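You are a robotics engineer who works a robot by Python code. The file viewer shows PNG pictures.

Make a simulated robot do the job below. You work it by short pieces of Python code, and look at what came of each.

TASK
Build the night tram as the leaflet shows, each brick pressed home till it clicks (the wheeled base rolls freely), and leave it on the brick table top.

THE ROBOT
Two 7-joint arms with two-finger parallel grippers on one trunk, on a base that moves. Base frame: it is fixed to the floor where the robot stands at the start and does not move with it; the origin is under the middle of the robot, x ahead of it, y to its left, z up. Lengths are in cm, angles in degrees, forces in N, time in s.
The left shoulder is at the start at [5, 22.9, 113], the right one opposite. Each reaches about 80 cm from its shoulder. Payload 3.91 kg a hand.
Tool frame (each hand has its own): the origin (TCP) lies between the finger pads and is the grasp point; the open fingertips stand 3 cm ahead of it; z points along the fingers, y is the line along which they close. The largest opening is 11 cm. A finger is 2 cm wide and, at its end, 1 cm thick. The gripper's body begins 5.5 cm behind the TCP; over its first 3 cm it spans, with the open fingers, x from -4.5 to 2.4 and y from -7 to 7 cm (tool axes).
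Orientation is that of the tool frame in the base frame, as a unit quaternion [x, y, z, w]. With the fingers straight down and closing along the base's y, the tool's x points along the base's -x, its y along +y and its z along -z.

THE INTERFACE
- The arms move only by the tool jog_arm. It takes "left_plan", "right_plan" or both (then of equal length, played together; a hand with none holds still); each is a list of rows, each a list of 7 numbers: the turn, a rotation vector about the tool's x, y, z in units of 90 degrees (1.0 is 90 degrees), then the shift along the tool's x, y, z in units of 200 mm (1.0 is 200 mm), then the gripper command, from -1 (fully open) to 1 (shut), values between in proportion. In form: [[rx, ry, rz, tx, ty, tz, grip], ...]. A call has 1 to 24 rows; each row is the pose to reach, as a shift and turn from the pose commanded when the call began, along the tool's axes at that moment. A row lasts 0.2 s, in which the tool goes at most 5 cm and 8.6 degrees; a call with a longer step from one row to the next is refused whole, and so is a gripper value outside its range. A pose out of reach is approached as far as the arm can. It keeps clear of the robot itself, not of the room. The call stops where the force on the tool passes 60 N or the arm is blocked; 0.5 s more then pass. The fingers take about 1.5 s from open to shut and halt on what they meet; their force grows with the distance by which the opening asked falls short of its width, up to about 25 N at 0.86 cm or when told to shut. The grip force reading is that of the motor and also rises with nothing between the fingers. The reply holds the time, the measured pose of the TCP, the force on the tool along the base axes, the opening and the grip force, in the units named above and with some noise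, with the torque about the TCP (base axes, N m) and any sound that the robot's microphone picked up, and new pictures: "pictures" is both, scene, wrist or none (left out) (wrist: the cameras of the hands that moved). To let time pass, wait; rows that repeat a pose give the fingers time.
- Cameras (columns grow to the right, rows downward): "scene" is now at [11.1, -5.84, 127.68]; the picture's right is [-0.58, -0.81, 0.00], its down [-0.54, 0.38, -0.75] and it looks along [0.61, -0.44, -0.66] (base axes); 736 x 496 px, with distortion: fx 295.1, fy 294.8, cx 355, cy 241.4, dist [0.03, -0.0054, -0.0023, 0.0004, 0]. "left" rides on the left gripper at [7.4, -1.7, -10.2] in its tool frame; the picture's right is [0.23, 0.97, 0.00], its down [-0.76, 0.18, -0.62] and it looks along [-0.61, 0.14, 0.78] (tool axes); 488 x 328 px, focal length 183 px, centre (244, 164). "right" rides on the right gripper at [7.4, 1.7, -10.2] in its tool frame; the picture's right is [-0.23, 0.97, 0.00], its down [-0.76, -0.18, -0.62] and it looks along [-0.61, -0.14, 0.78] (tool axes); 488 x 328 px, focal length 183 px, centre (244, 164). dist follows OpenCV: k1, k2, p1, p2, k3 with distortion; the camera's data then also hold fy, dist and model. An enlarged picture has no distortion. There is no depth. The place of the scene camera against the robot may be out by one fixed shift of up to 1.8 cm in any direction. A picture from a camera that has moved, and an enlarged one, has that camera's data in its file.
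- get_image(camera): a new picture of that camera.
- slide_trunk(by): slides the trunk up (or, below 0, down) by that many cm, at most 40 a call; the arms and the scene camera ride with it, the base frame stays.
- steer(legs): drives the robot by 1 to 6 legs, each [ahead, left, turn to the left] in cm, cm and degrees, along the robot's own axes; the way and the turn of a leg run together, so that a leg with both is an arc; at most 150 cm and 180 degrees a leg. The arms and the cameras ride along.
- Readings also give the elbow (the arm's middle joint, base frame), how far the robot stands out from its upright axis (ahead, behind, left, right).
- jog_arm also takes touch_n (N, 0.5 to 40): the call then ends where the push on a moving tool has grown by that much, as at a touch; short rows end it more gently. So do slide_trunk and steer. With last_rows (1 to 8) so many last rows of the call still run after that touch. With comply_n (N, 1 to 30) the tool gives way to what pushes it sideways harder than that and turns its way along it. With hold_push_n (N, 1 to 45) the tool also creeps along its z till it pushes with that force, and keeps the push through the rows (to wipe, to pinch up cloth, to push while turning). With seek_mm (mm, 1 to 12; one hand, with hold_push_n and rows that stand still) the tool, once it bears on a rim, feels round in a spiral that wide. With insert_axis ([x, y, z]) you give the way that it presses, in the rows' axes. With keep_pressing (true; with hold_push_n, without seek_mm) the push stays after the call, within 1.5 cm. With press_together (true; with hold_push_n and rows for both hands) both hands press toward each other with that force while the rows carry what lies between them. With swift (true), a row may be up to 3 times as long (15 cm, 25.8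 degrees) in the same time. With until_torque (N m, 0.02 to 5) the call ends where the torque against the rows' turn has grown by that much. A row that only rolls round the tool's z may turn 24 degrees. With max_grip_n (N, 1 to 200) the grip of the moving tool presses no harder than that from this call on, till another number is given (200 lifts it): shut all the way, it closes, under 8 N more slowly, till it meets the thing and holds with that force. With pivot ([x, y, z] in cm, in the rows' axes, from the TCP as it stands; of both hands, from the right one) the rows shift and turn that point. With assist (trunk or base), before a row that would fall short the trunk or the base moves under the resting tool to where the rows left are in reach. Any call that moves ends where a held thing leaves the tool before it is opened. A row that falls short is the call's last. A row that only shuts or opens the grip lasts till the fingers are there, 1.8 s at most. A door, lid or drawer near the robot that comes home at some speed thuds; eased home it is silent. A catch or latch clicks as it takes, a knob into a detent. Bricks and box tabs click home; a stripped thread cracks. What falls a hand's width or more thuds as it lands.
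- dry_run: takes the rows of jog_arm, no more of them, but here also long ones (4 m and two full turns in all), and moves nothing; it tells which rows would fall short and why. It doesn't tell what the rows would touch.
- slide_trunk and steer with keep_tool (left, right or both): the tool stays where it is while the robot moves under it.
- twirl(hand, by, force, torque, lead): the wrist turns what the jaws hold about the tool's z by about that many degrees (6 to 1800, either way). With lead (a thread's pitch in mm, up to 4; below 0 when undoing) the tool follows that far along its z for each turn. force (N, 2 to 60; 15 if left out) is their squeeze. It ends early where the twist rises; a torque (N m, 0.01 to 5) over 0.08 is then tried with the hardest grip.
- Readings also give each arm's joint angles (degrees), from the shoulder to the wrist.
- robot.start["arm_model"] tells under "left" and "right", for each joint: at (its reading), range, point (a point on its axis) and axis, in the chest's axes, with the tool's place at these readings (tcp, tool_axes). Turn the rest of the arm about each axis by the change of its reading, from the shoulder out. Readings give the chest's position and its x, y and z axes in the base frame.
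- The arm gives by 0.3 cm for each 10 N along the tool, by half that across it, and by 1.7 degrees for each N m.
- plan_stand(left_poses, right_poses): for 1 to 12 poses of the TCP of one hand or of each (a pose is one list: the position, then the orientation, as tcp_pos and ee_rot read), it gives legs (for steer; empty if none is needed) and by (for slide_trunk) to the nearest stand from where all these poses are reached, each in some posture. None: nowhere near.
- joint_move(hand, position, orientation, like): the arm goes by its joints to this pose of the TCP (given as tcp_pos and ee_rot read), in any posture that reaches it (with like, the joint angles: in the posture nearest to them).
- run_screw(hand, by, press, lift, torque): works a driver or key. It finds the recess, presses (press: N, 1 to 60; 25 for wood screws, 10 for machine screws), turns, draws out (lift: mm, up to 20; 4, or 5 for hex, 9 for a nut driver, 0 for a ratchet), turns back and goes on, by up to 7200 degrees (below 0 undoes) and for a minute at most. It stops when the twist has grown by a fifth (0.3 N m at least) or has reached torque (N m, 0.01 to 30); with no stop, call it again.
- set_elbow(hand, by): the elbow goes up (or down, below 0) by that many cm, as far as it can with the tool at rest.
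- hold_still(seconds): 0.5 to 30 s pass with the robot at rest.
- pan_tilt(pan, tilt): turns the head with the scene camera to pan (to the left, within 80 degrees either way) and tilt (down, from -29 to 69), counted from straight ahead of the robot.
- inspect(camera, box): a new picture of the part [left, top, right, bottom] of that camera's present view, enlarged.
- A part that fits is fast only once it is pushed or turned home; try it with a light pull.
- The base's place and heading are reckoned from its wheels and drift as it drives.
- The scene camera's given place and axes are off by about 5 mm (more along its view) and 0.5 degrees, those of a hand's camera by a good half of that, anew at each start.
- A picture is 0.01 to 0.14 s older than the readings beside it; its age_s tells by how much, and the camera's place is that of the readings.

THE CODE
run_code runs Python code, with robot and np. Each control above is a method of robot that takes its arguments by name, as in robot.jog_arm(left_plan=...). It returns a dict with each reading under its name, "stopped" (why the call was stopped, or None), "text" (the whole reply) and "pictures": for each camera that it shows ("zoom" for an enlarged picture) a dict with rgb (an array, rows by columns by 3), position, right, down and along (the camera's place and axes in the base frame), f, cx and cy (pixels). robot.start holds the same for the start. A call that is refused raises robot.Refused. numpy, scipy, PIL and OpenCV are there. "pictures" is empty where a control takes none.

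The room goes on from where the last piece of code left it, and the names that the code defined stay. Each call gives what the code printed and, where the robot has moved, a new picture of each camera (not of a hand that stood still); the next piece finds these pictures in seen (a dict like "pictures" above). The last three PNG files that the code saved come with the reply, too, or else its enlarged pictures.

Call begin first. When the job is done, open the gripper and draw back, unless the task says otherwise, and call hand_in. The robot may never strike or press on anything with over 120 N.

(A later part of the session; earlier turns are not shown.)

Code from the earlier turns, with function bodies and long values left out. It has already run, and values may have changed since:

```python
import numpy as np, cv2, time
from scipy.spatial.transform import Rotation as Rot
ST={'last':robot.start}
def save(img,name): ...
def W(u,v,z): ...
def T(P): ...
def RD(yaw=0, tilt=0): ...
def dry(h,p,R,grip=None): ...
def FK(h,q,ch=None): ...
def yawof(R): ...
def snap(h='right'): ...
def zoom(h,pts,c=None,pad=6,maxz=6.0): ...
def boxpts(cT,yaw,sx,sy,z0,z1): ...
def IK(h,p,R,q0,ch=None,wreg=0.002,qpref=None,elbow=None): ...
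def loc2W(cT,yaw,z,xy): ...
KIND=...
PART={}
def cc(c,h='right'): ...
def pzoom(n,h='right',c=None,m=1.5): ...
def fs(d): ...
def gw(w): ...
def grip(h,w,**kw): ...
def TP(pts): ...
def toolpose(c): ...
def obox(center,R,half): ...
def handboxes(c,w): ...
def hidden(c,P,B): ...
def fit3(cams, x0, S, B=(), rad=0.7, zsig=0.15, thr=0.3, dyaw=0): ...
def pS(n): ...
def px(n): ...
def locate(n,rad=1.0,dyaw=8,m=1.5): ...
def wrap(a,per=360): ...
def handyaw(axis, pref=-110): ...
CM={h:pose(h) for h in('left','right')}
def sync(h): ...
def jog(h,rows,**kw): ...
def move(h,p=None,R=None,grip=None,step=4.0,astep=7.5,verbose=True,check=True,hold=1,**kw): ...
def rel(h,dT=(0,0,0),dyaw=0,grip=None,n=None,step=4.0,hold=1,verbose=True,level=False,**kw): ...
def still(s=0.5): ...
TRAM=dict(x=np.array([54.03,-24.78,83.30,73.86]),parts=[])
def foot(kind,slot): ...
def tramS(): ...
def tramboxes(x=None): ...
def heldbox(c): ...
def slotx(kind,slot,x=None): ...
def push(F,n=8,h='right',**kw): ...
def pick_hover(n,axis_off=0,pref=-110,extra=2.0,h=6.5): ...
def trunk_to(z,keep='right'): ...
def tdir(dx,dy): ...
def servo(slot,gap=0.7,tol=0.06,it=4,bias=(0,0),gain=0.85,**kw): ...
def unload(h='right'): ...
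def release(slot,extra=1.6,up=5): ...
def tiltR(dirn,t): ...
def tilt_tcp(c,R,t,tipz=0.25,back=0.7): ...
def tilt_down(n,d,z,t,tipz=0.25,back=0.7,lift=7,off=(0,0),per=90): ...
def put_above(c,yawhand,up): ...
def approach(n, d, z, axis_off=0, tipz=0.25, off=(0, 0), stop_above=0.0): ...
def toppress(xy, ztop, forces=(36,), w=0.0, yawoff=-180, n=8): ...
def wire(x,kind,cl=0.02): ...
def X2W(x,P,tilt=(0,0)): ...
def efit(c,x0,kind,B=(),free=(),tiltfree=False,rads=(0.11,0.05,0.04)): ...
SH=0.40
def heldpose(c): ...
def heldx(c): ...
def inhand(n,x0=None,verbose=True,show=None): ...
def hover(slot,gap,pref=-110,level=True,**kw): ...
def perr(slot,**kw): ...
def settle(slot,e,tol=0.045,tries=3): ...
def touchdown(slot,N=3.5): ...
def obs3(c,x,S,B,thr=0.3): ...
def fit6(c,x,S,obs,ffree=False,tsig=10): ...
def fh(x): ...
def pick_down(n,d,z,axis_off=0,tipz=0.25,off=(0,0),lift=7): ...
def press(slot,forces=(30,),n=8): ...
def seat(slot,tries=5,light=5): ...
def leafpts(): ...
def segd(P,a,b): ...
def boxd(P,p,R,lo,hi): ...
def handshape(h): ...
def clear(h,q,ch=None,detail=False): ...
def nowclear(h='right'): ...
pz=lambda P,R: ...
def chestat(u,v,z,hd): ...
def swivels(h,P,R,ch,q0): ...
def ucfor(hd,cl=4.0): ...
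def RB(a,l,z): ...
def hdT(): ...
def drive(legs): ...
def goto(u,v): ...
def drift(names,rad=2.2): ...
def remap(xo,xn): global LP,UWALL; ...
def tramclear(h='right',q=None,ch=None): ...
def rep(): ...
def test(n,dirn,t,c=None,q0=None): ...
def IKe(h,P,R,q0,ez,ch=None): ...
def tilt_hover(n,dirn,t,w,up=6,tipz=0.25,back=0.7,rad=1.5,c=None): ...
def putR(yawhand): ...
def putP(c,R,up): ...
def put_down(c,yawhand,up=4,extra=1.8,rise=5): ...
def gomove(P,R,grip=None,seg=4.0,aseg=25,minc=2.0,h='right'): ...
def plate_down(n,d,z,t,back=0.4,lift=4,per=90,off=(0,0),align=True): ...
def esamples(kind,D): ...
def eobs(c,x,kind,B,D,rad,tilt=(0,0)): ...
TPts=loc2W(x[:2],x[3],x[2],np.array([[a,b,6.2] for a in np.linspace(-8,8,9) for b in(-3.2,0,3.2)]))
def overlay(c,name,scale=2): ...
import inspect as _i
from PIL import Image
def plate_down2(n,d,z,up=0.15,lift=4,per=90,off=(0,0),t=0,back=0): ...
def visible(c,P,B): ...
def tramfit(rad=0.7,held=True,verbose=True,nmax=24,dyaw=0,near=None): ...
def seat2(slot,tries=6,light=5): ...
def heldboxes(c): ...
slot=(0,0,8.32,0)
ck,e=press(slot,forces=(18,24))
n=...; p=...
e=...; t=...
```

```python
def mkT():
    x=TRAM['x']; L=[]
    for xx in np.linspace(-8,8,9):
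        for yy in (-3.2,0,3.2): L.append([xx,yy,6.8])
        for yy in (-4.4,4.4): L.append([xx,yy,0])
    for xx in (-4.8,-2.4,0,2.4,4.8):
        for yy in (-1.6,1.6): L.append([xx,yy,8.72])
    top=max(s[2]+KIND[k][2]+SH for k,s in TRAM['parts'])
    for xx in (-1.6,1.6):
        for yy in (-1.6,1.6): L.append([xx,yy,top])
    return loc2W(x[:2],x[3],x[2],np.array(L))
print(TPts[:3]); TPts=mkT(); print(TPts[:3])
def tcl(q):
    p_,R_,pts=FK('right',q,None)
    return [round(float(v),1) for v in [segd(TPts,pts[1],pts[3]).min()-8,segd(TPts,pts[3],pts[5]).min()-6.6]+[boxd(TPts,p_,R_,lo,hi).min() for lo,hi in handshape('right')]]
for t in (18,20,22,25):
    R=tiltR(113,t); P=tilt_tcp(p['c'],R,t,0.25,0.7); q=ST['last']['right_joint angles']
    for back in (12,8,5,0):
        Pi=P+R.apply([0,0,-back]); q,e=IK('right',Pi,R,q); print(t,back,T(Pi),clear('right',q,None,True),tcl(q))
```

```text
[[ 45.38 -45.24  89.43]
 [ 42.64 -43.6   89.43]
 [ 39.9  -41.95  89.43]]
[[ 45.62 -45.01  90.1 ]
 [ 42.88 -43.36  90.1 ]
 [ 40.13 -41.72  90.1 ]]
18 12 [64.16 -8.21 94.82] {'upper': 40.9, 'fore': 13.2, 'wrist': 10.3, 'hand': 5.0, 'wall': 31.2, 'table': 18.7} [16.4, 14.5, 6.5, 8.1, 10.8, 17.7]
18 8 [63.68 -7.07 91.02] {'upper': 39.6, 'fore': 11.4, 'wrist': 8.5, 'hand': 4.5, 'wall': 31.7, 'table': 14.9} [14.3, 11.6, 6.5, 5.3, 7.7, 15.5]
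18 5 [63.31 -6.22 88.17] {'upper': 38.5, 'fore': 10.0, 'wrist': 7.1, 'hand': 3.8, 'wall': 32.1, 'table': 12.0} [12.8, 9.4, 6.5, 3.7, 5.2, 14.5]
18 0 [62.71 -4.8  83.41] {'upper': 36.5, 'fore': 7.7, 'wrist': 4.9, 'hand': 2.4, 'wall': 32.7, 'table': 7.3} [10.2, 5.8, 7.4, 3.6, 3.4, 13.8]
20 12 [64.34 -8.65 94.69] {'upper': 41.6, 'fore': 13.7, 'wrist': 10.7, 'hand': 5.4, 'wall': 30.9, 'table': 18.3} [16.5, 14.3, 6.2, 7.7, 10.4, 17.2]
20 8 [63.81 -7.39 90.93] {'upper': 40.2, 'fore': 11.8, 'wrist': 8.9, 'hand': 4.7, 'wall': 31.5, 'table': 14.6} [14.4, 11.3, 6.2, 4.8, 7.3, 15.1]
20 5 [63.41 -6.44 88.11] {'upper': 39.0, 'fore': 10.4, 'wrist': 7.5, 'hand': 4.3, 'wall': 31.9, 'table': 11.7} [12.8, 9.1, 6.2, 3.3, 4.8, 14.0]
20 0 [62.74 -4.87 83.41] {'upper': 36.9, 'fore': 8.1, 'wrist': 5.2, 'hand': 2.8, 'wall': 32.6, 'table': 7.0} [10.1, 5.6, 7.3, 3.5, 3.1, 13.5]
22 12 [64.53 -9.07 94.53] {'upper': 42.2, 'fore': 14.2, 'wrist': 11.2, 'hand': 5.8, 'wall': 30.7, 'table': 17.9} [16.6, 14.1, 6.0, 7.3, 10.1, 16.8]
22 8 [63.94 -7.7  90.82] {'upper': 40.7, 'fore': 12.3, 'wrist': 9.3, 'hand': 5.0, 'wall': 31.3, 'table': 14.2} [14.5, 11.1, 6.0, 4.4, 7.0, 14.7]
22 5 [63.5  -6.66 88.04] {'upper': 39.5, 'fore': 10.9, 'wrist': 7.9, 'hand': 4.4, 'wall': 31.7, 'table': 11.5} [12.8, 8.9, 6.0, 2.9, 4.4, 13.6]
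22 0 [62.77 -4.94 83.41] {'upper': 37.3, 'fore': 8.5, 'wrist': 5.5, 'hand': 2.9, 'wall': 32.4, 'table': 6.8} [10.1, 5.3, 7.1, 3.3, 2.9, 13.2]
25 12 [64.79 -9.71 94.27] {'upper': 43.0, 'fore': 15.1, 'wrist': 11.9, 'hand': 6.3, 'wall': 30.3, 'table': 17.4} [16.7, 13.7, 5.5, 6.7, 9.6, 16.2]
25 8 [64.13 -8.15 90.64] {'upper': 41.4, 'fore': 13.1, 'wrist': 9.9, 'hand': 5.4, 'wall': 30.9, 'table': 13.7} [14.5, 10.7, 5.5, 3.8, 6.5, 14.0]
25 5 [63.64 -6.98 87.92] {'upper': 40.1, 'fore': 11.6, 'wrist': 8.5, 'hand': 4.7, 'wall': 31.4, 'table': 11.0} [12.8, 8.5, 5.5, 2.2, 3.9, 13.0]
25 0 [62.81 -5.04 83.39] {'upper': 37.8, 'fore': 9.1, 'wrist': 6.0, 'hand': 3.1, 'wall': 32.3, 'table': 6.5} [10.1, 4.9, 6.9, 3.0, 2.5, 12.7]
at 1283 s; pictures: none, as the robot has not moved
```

```python
t=19; R=tiltR(113,t); P=tilt_tcp(p['c'],R,t,0.25,0.7)
rel('right',(0,0,2),verbose=False)
gomove(W(64.5,-13,101),R,grip=gw(4.8))
gomove(P+R.apply([0,0,-12]),R)
gomove(P+R.apply([0,0,-8]),R)
still(); d,z=locate(n,rad=1.5,dyaw=10); save(z['rgb'],'a.png')
```

```text
right T [ 64.43 -12.93 101.02] yaw -67.0 z [-0.13  0.3  -0.95] F [-0.25 -1.5  -0.3 ] w 4.82 gf 0.0 |  stops so far: 1
   q [62.2, 36.4, -73.7, 108.7, -97.5, 82.9, -45.6] elbow [ 53.91 -45.4  116.57] {'upper': 45.6, 'fore': 19.7, 'wrist': 16.0, 'hand': 10.0, 'wall': 30.9, 'table': 24.7} tram 7.7
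   least clearance 10.0
right T [64.29 -8.5  94.62] yaw -67.1 z [-0.13  0.3  -0.94] F [-0.03 -0.32 -0.7 ] w 4.82 gf 0.0 |  stops so far: 1
   q [57.3, 28.3, -78.6, 101.1, -105.3, 76.7, -45.2] elbow [ 54.13 -41.85 113.22] {'upper': 41.4, 'fore': 13.6, 'wrist': 10.6, 'hand': 5.3, 'wall': 31.1, 'table': 18.4} tram 6.3
   least clearance 5.3
right T [63.57 -7.19 90.94] yaw -67.1 z [-0.13  0.3  -0.94] F [ 0.32 -0.03  0.1 ] w 4.82 gf 0.0 |  stops so far: 1
   q [54.2, 25.7, -81.0, 97.2, -108.8, 73.0, -46.1] elbow [ 53.98 -40.37 112.  ] {'upper': 40.0, 'fore': 11.7, 'wrist': 8.8, 'hand': 4.7, 'wall': 31.6, 'table': 14.7} tram 5.0
   least clearance 4.7
orange c [62.55 -3.97] yaw 23.3 z 82.36 n 4 rms 0.002 sc 0.60 of 4
at 1290 s; pictures: scene, right, a.png
```

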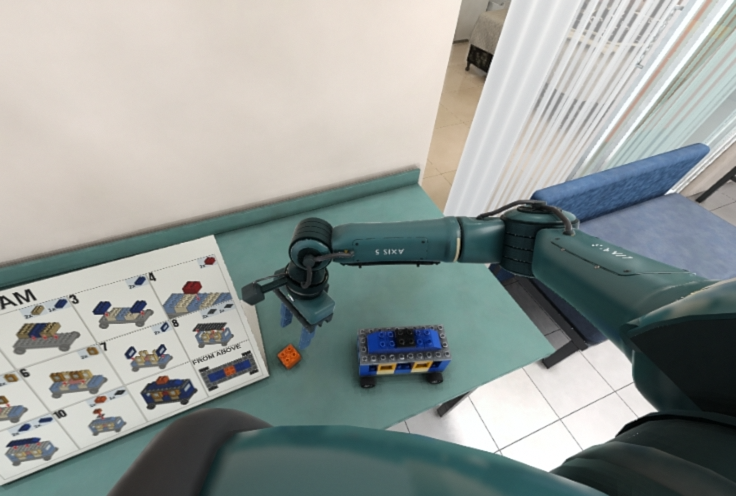

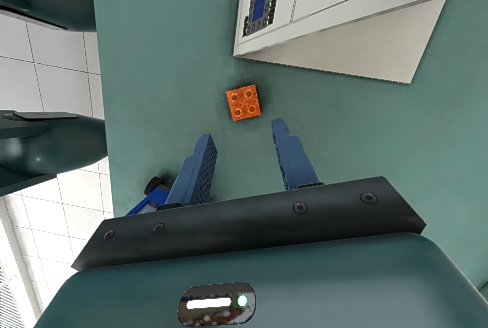

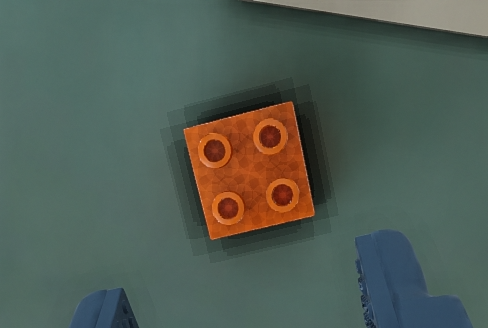

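```python
p.update(c=d['c'],yaw=d['yaw'])
R=tiltR(d['yaw']+90,t); cg=d['c']+0.25*np.array([np.cos(np.radians(-67)),np.sin(np.radians(-67))])
P=tilt_tcp(cg,R,t,0.3,0.7)
r=move('right',P+R.apply([0,0,-3.5]),R,touch_n=4); assert not r['stopped']; rep(); still()
d,z=locate(n,rad=0.6,dyaw=0)
tp,tR=toolpose(z); cg=d['c']+0.25*np.array([np.cos(np.radians(-67)),np.sin(np.radians(-67))])
dv=T(tilt_tcp(cg,R,t,0.3,0.7)-tp); print(dv)
r=rel('right',dv,step=1.0,touch_n=4); assert not r['stopped']; rep()
grip('right',0,hold=0)
inhand(n,d['x'].copy())
sync('right'); p0,R0=CM['right']
r=move('right',p0+R0.apply([0,0,-5])+[0,0,0.5],R0,touch_n=6); assert not r['stopped']
r=move('right',p0+R0.apply([0,0,-13]),R0); rep(); still()
inhand(n,show='a.png')
```

```text
right T [63.36 -5.72 86.7 ] yaw -66.8 z [-0.13  0.3  -0.95] F [-0.1  -0.02  0.3 ] w 4.82 gf 0.1 |  stops so far: 1
   q [51.0, 22.0, -83.5, 90.9, -112.2, 68.8, -48.0] elbow [ 53.54 -38.34 109.85] {'upper': 38.1, 'fore': 9.5, 'wrist': 6.5, 'hand': 3.8, 'wall': 32.0, 'table': 10.3} tram 3.4
orange c [62.52 -3.93] yaw 23.4 z 82.42 n 4 rms 0.003 sc 0.58 of 4
[-0.48  0.9  -3.13]
right T [62.83 -4.87 83.51] yaw -66.6 z [-0.13  0.3  -0.95] F [-0.17 -0.14 -0.4 ] w 4.82 gf 0.0 |  stops so far: 1
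   q [48.6, 19.5, -84.9, 86.2, -114.0, 65.6, -49.5] elbow [ 52.97 -37.03 108.49] {'upper': 36.8, 'fore': 8.1, 'wrist': 5.2, 'hand': 2.8, 'wall': 32.4, 'table': 7.3} tram 3.2
right T [62.83 -4.87 83.51] yaw -66.6 z [-0.13  0.3  -0.95] F [ 0.24 -0.15  0.6 ] w 3.06 gf 25.2 |  stops so far: 1
in hand orange [0.614, 0.024, 1.426] yaw 89.92 tilt [-0.33 -0.29] edges [36, 17, 16, 47] med 0.0040 w 3.06
right T [63.52 -6.68 88.88] yaw -66.6 z [-0.13  0.3  -0.95] F [-0.32  0.03  0.4 ] w 3.06 gf 24.8 |  stops so far: 1
right T [64.53 -8.81 95.86] yaw -66.8 z [-0.13  0.3  -0.95] F [-0.63  0.05  0.3 ] w 3.06 gf 25.1 |  stops so far: 1
   q [58.7, 28.8, -78.1, 101.9, -104.1, 77.8, -45.2] elbow [ 54.68 -41.84 114.05] {'upper': 41.7, 'fore': 14.1, 'wrist': 11.0, 'hand': 5.5, 'wall': 30.8, 'table': 19.6} tram 6.5
in hand orange [0.586, 0.017, 1.479] yaw 89.94 tilt [-0.04 -0.39] edges [34, 17, 16, 47] med 0.0039 w 3.06
at 1299 s; pictures: scene, right, a.png
```

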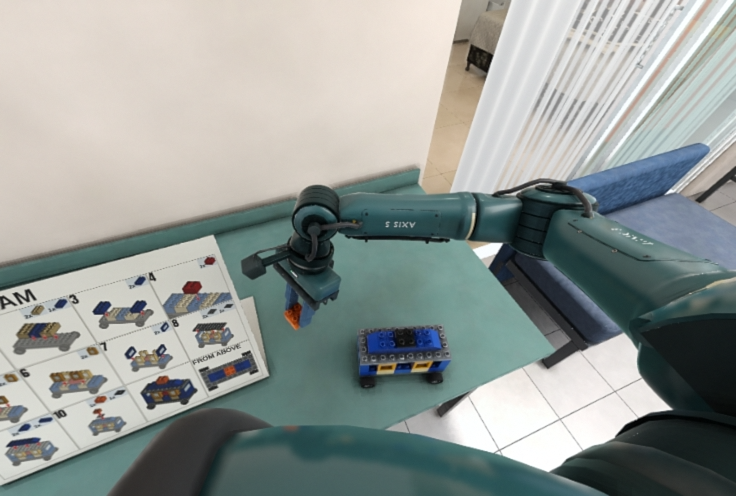

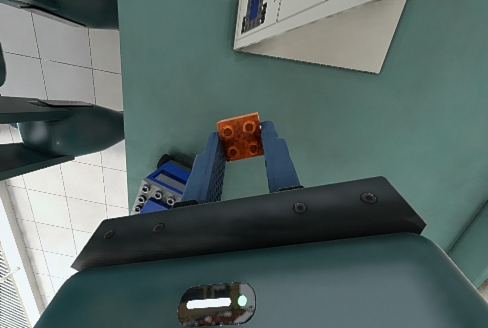

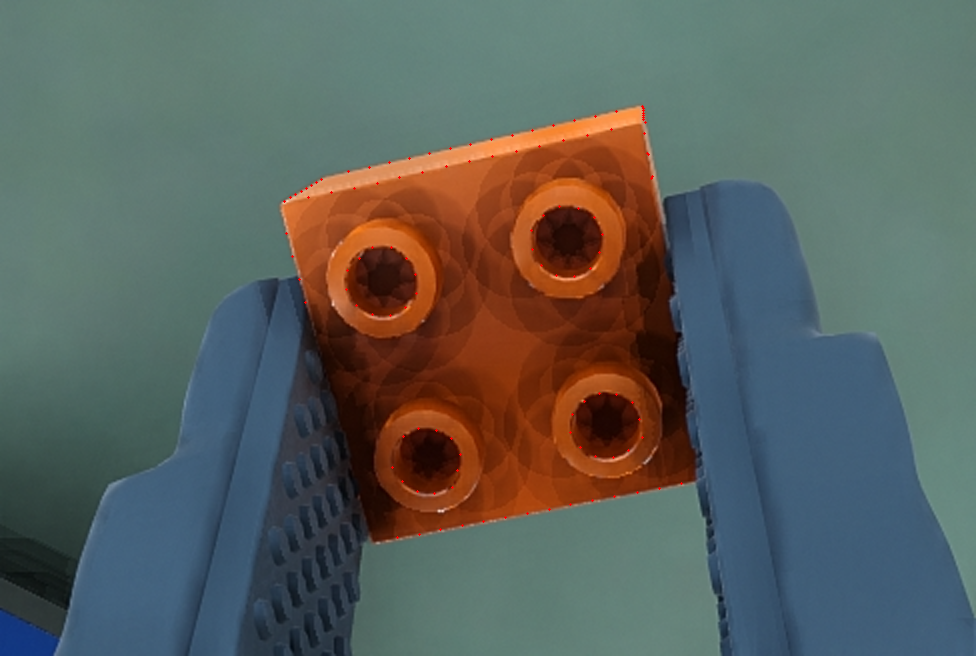

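```python
gomove(W(74,-19,96),CM['right'][1])
trunk_to(122)
d,z=put_down((75,-19),-67)
hy=handyaw(p['yaw'],-67)
gomove(W(*p['c'],89),RD(hy),grip=gw(5.2)); still()
d,z=locate(n,rad=1.0,dyaw=8); p.update(c=d['c'],yaw=d['yaw'])
o,z=pick_down(n,d,z,axis_off=0,tipz=0.4,lift=7)
```

```text
right T [ 74.19 -19.2   96.04] yaw -66.1 z [-0.13  0.3  -0.95] F [0.49 0.53 0.2 ] w 3.06 gf 25.0 |  stops so far: 1
   q [62.1, 34.6, -73.6, 83.0, -94.5, 80.2, -70.6] elbow [ 54.15 -44.57 116.19] {'upper': 44.8, 'fore': 21.8, 'wrist': 18.7, 'hand': 12.5, 'wall': 21.2, 'table': 19.7} tram 9.1
   least clearance 8.4
trunk 122.24 None
right T [ 75.32 -20.01  87.37] yaw -67.2 z [-0.12  0.3  -0.95] F [-0.05  0.19 -0.1 ] w 3.06 gf 24.8 |  stops so far: 1
   q [60.7, 33.3, -74.6, 77.5, -95.3, 77.4, -74.1] elbow [ 54.35 -44.59 109.48] {'upper': 42.5, 'fore': 21.6, 'wrist': 19.9, 'hand': 14.1, 'wall': 20.0, 'table': 11.0} tram 8.7
   least clearance 11.0
touch True [ 75.46 -20.08  83.7 ]
down at [ 75.19 -19.1   82.28  22.75]
orange c [ 75.2 -19. ] yaw 22.7 z 82.48 n 4 rms 0.003 sc 0.64 of 4
right T [ 75.28 -19.15  88.95] yaw -67.2 z [ 0.01 -0.   -1.  ] F [1.09 0.16 0.3 ] w 5.17 gf 0.1 |  stops so far: 1
   q [67.0, 29.4, -82.4, 84.8, -109.9, 84.1, -58.3] elbow [ 56.58 -42.   111.5 ] {'upper': 40.8, 'fore': 14.9, 'wrist': 14.6, 'hand': 9.3, 'wall': 21.1, 'table': 14.4} tram 9.2
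   least clearance 9.3
orange c [ 75.14 -19.1 ] yaw 22.7 z 82.44 n 4 rms 0.002 sc 0.66 of 4
orange c [ 75.1  -18.95] yaw 22.8 z 82.40 n 4 rms 0.003 sc 0.64 of 4
[ 0.08 -0.08 -0.18] -0.23099224576024824
right T [ 75.18 -19.04  83.54] yaw -67.5 z [ 0.  0. -1.] F [-0.05  0.19  0.8 ] w 3.07 gf 24.8 |  stops so far: 1
in hand orange [-0.053, 0.023, 1.183] yaw 89.58 tilt [-0.04 -0.01] edges [22, 17, 16, 48] med 0.0055 w 3.07
in hand orange [-0.076, 0.013, 1.225] yaw 89.74 tilt [-0.1  0. ] edges [21, 17, 15, 48] med 0.0045 w 3.05
at 1320 s; pictures: scene, right, left, a.png
```

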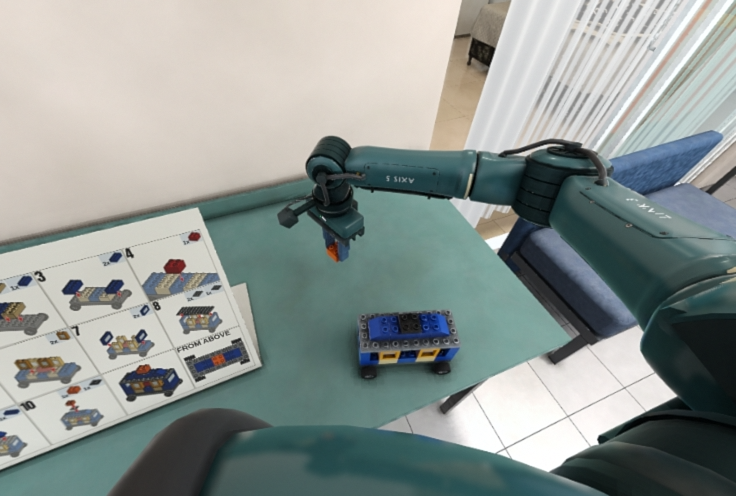

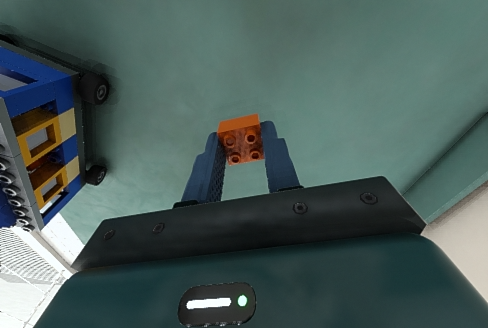

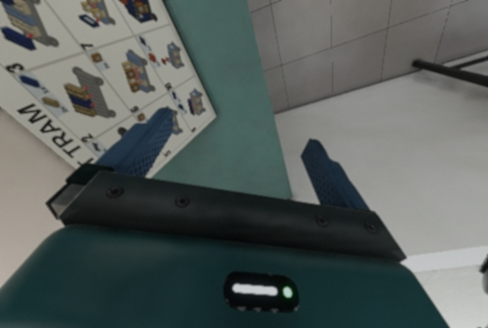

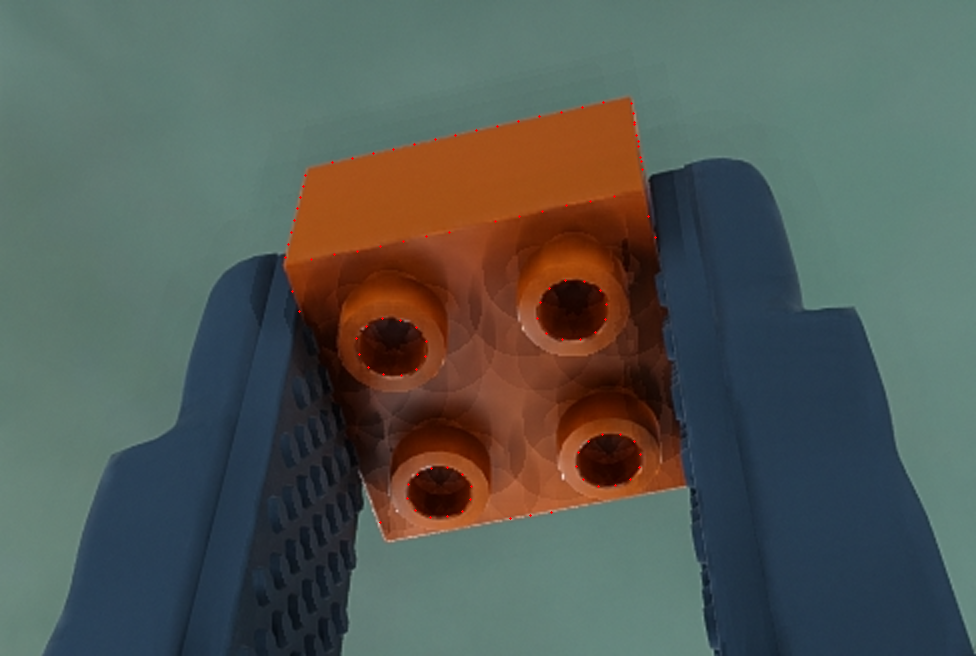

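```python
rel('right',(0,0,10),step=2,verbose=False)
move('right',W(68,-23,101.5),RD(-90),verbose=False)
trunk_to(129)
slot=(0,0,8.96,0)
t=slotx('b22',slot); move('right',W(t[0],t[1],100.5),RD(-107),verbose=False)
still(); inhand(n)
hover(slot,2.5); still(); rep()
inhand(n)
e=servo(slot,gap=1.5,tol=0.12,it=2)
e=servo(slot,gap=0.75,tol=0.05)
e=seat2(slot); print(e)
```

```text
trunk 128.21 None
in hand orange [-0.055, 0.02, 1.196] yaw 89.94 tilt [-0.2  -0.11] edges [22, 17, 15, 48] med 0.0043 w 3.05
right T [ 54.25 -24.29  98.55] yaw -107.2 z [-0.  0. -1.] F [ 0.34 -0.12 -0.2 ] w 3.05 gf 25.1 |  stops so far: 1
   q [57.1, 56.0, -80.5, 136.5, -115.3, 90.6, 5.4] elbow [ 46.26 -52.99 118.15] {'upper': 51.1, 'fore': 29.7, 'wrist': 27.4, 'hand': 21.3, 'wall': 42.8, 'table': 24.1} tram 3.0
in hand orange [-0.053, 0.02, 1.194] yaw 89.91 tilt [-0.18 -0.27] edges [22, 17, 16, 48] med 0.0043 w 3.05
tram [54.21, -24.49, 83.25, 72.92] n 17/19 rms 0.008 med 0.010 sc 0.74
   target - held [0.011, -0.098, -2.805, 0.156] lean [-0.2   0.25]
tram [54.23, -24.33, 83.2, 72.9] n 17/17 rms 0.011 med 0.012 sc 0.63
   target - held [-0.01, 0.041, -1.262, 0.166] lean [-0.15  0.33]
tram [54.29, -24.41, 83.16, 72.77] n 17/17 rms 0.013 med 0.016 sc 0.62
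   target - held [-0.014, 0.016, -1.467, 0.103] lean [-0.29  0.42]
tram [54.28, -24.41, 83.16, 72.79] n 17/17 rms 0.012 med 0.015 sc 0.62
   target - held [-0.017, 0.016, -1.473, 0.121] lean [-0.29  0.42]
tram [54.28, -24.4, 83.32, 72.93] n 17/17 rms 0.011 med 0.011 sc 0.61
   target - held [0.03, 0.037, -0.812, -0.249] lean [0.03 0.18]
touch: True
tram [54.22, -24.45, 83.27, 72.83] n 18/18 rms 0.014 med 0.013 sc 0.60
   target - held [-0.002, 0.182, -0.446, -0.232] lean [0.09 0.18]
   target - held [0.018, 0.165, -0.854, -0.252] lean [0.04 0.25]
touch: True
tram [54.32, -24.42, 83.33, 72.86] n 20/20 rms 0.013 med 0.014 sc 0.57
   target - held [-0.016, 0.004, -0.328, -0.188] lean [0.09 0.15]
right T [ 54.36 -24.29  96.21] yaw -106.8 z [-0.01  0.   -1.  ] F [-1.82 -0.55  4.8 ] w 3.05 gf 24.8 |  stops so far: 1
tram [54.33, -24.4, 83.33, 72.9] n 20/20 rms 0.013 med 0.012 sc 0.58
   target - held [-0.017, 0.009, -0.311, -0.192] lean [0.15 0.08]
[-0.02  0.01 -0.31 -0.19]
at 1339 s; pictures: scene, right, left, 2787_zoom.png, 2791_zoom.png, 2794_zoom.png
```

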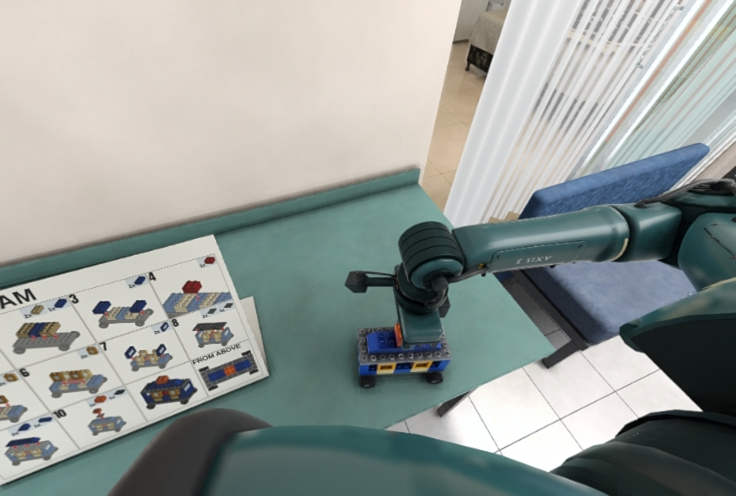

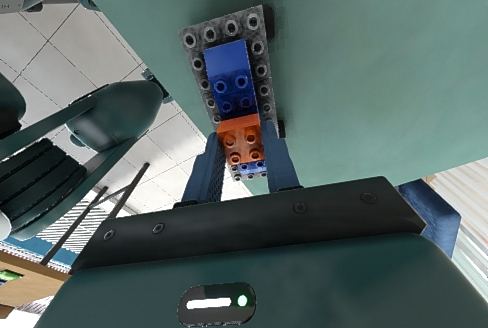

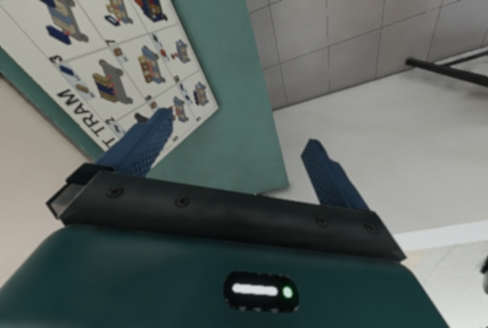

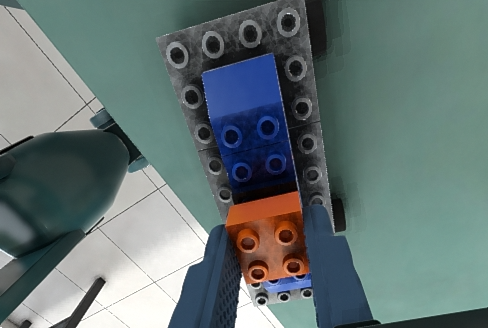

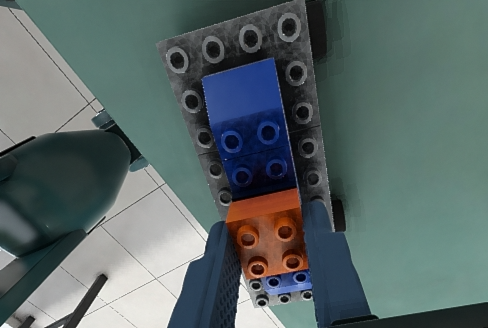

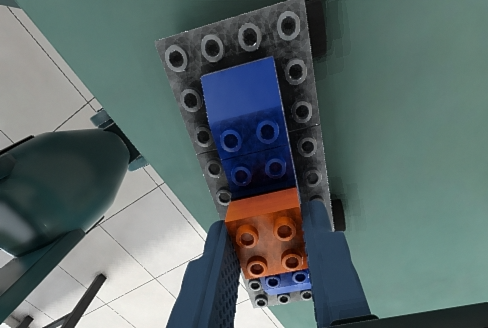

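```python
ck,e=press(slot,forces=(18,24))
print(ck,e)
if ck and abs(e[2])<0.13:
    release(slot,extra=2.0,up=5)
    save(TRAM['z']['rgb'],'a.png')
    TPts=mkT()
    move('right',W(72,-26,102),RD(-107),verbose=False)
    move('right',W(74,-42,102),RD(-107),verbose=False); still(); rep()
    z=robot.inspect(camera='scene',box=[335,300,475,400]); Image.fromarray(z['pictures']['zoom']['rgb']).save('b.png')
    z=robot.inspect(camera='scene',box=[125,345,275,425]); Image.fromarray(z['pictures']['zoom']['rgb']).save('c.png')
```

```text
right T [ 54.3  -24.22  95.69] yaw -106.7 z [-0.  0. -1.] F [-3.37  0.31 17.5 ] w 3.05 gf 24.6 |  heard: click stops so far: 1
unloaded F [-1.0, 0.6, 2.8] [ 54.35 -24.31  95.71]
tram [54.38, -24.32, 83.28, 72.86] n 20/20 rms 0.012 med 0.013 sc 0.59
   target - held [-0.021, 0.006, -0.019, -0.221] lean [-0.14  0.07]
True [-0.02  0.01 -0.02 -0.22]
right T [ 54.29 -24.42 100.55] yaw -106.9 z [-0.  0. -1.] F [-0.04  0.61 -0.4 ] w 5.05 gf 0.1 |  stops so far: 1
tram [54.31, -24.47, 83.35, 72.92] n 29/29 rms 0.009 med 0.008 sc 0.58
   q [66.4, 58.9, -70.2, 89.1, -101.8, 89.2, -45.0] elbow [ 46.77 -54.23 121.61] {'upper': 51.4, 'fore': 40.1, 'wrist': 38.4, 'hand': 33.5, 'wall': 22.9, 'table': 27.3} tram 17.4
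at 1350 s; pictures: scene, right, a.png, b.png, c.png
```

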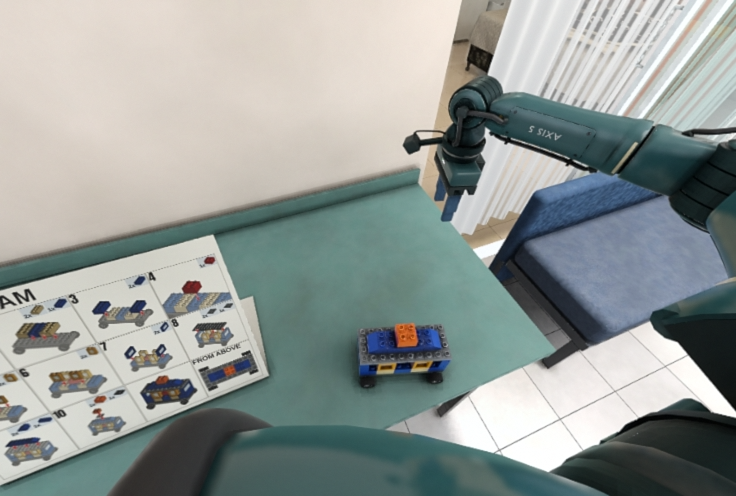

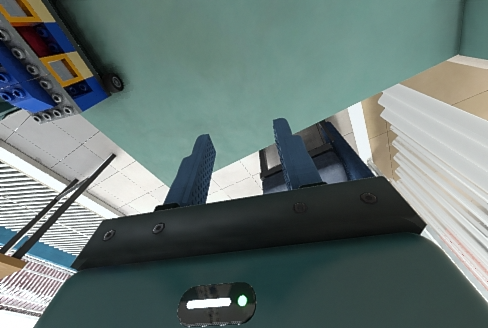

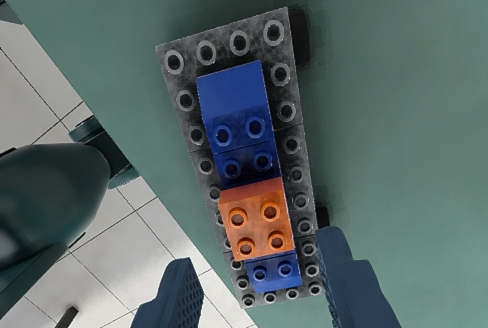

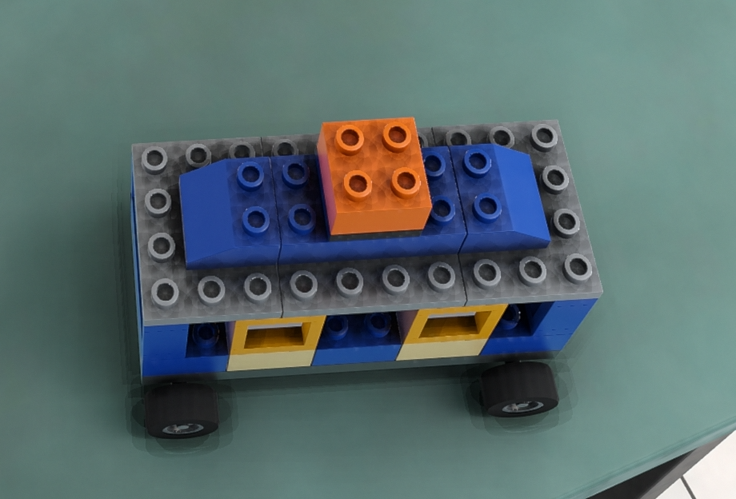

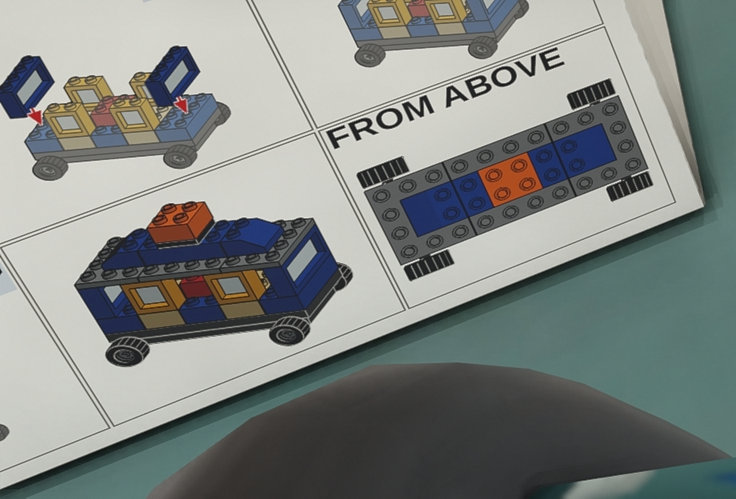

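```python
Rv=tiltR(163,25)*Rot.from_euler('z',180,degrees=True); print(yawof(Rv),T(Rv.apply([0,0,1])))
gomove(W(72,-33,100),RD(-197),grip=gw(11))
trunk_to(120)
print(dry('right',W(69,-29,92),Rv))
gomove(W(69,-29,92),Rv); still()
c=cc(snap()); x=TRAM['x']
z=cc(zoom('right',boxpts(x[:2],x[3],18,9,80,95),c))
save(cv2.resize(z['rgb'],None,fx=2,fy=2,interpolation=cv2.INTER_CUBIC),'a.png')
```

```text
163.0 [-0.4   0.12 -0.91]
right T [ 71.78 -33.06 100.02] yaw 163.0 z [ 0. -0. -1.] F [-0.22  0.05  0.4 ] w 11.02 gf 0.0 |  stops so far: 1
   q [61.0, 52.4, -68.1, 99.3, -107.4, 91.0, 60.0] elbow [ 48.62 -51.95 119.08] {'upper': 50.5, 'fore': 31.2, 'wrist': 29.4, 'hand': 26.4, 'wall': 22.8, 'table': 25.4} tram 16.5
   least clearance 20.7
trunk 119.87 None
every row is in reach
right T [ 69.12 -28.88  91.89] yaw 163.4 z [-0.41  0.12 -0.91] F [-0.68 -0.17 -0.6 ] w 11.02 gf 0.1 |  stops so far: 1
   q [63.3, 42.5, -69.4, 85.1, -88.6, 104.2, 58.0] elbow [ 52.15 -48.27 109.73] {'upper': 45.2, 'fore': 26.8, 'wrist': 25.8, 'hand': 22.4, 'wall': 19.5, 'table': 15.3} tram 10.0
   least clearance 15.3
at 1358 s; pictures: scene, right, left, a.png
```

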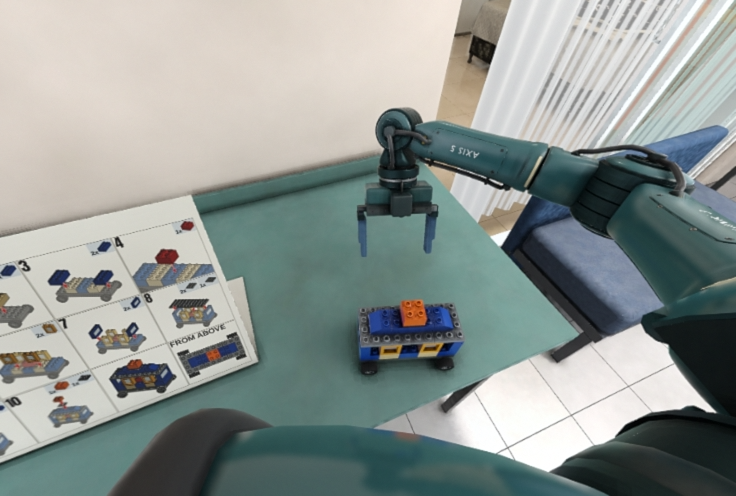

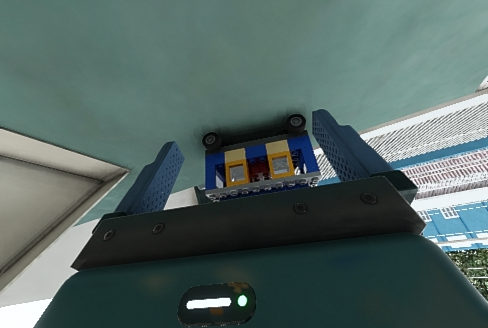

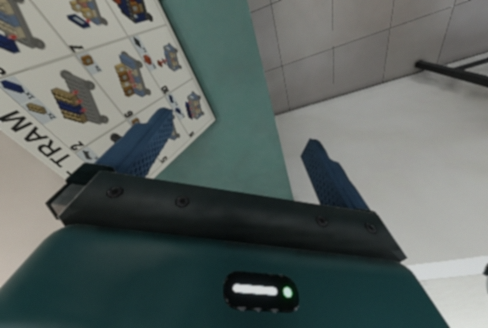

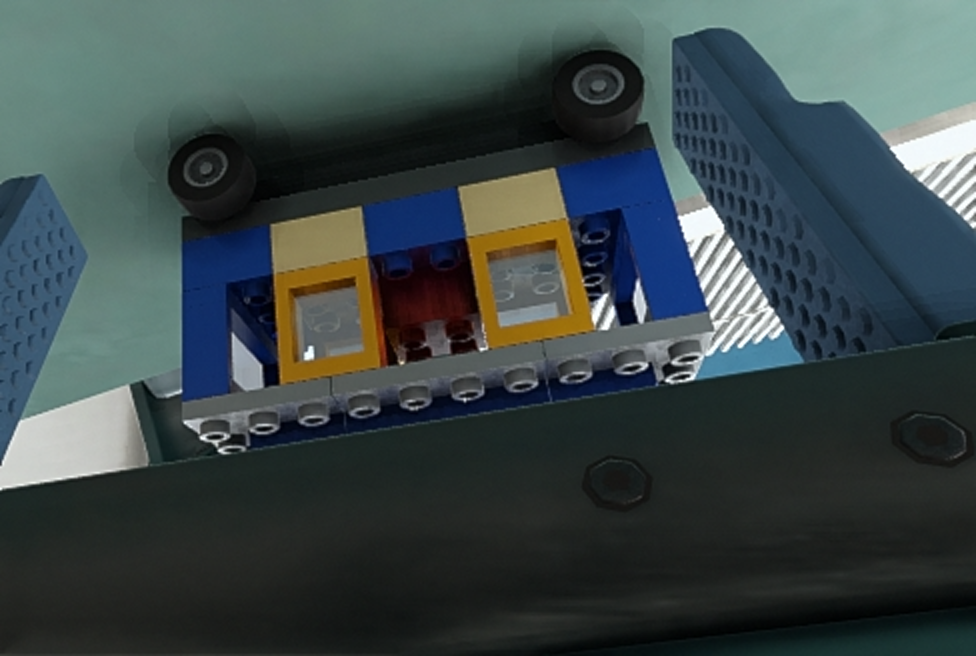

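```python
gomove(W(70,-36,104),RD(-190))
trunk_to(127.5)
gomove(W(64,-48,112),RD(-150))
z0=robot.inspect(camera='scene',box=[335,300,475,400])['pictures']['zoom']['rgb']
r=robot.hold_still(seconds=4)
z1=robot.inspect(camera='scene',box=[335,300,475,400])['pictures']['zoom']['rgb']
print('shift px',cv2.phaseCorrelate(z0.mean(2).astype(np.float32),z1.mean(2).astype(np.float32)))
print(r['right_grip_width'],r['left_grip_width'])
Image.fromarray(z1).save('a.png')
```

```text
right T [ 70.06 -36.01 104.22] yaw 170.0 z [ 0.  0. -1.] F [-0.6   0.78  0.  ] w 11.02 gf 0.0 |  stops so far: 1
   q [72.9, 58.7, -62.2, 104.8, -95.3, 104.8, 52.7] elbow [ 47.3  -54.43 115.53] {'upper': 47.8, 'fore': 35.6, 'wrist': 33.3, 'hand': 30.5, 'wall': 24.4, 'table': 29.0} tram 16.4
   least clearance 19.4
trunk 127.36 None
right T [ 64.13 -47.85 112.11] yaw -150.0 z [-0.01 -0.   -1.  ] F [ 0.05  0.22 -0.9 ] w 11.02 gf 0.1 |  stops so far: 1
   q [68.7, 81.2, -59.6, 108.2, -90.0, 100.2, -4.3] elbow [ 36.65 -58.88 126.13] {'upper': 51.1, 'fore': 50.8, 'wrist': 48.2, 'hand': 45.1, 'wall': 29.5, 'table': 37.5} tram 22.1
   least clearance 25.7
shift px ((0.02647785772029465, -0.04793763976891796), 0.9689791391601562)
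11.02 11.0
at 1371 s; pictures: scene, right, left, a.png
```

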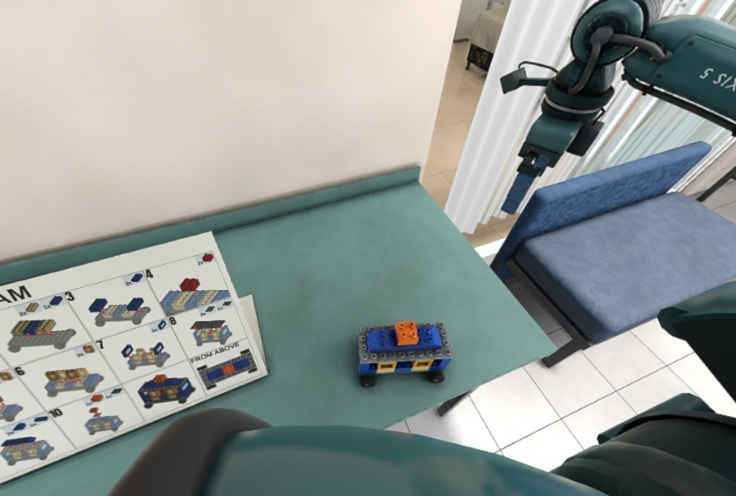

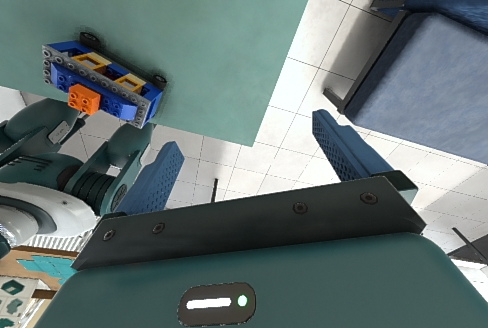

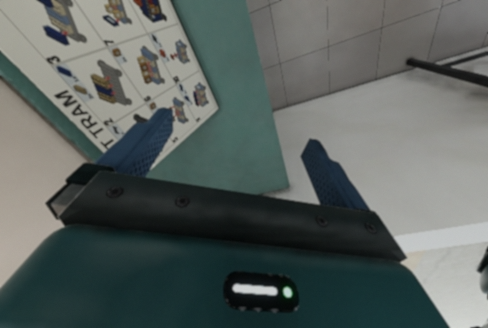

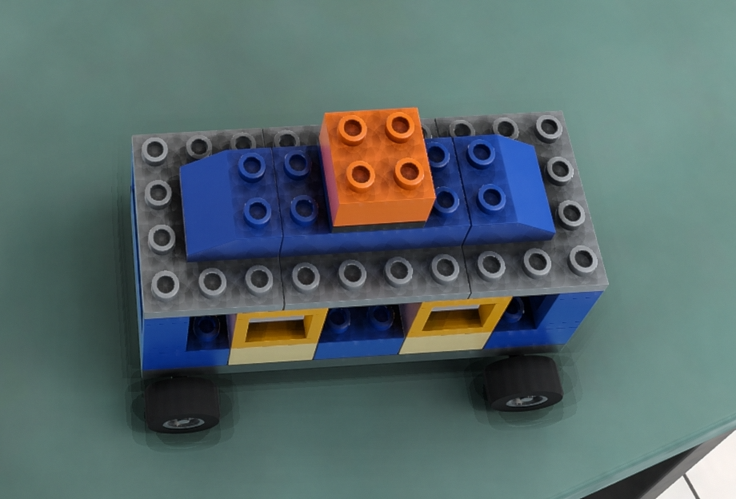

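Request:
hand_in()

```text
Handed in.
```

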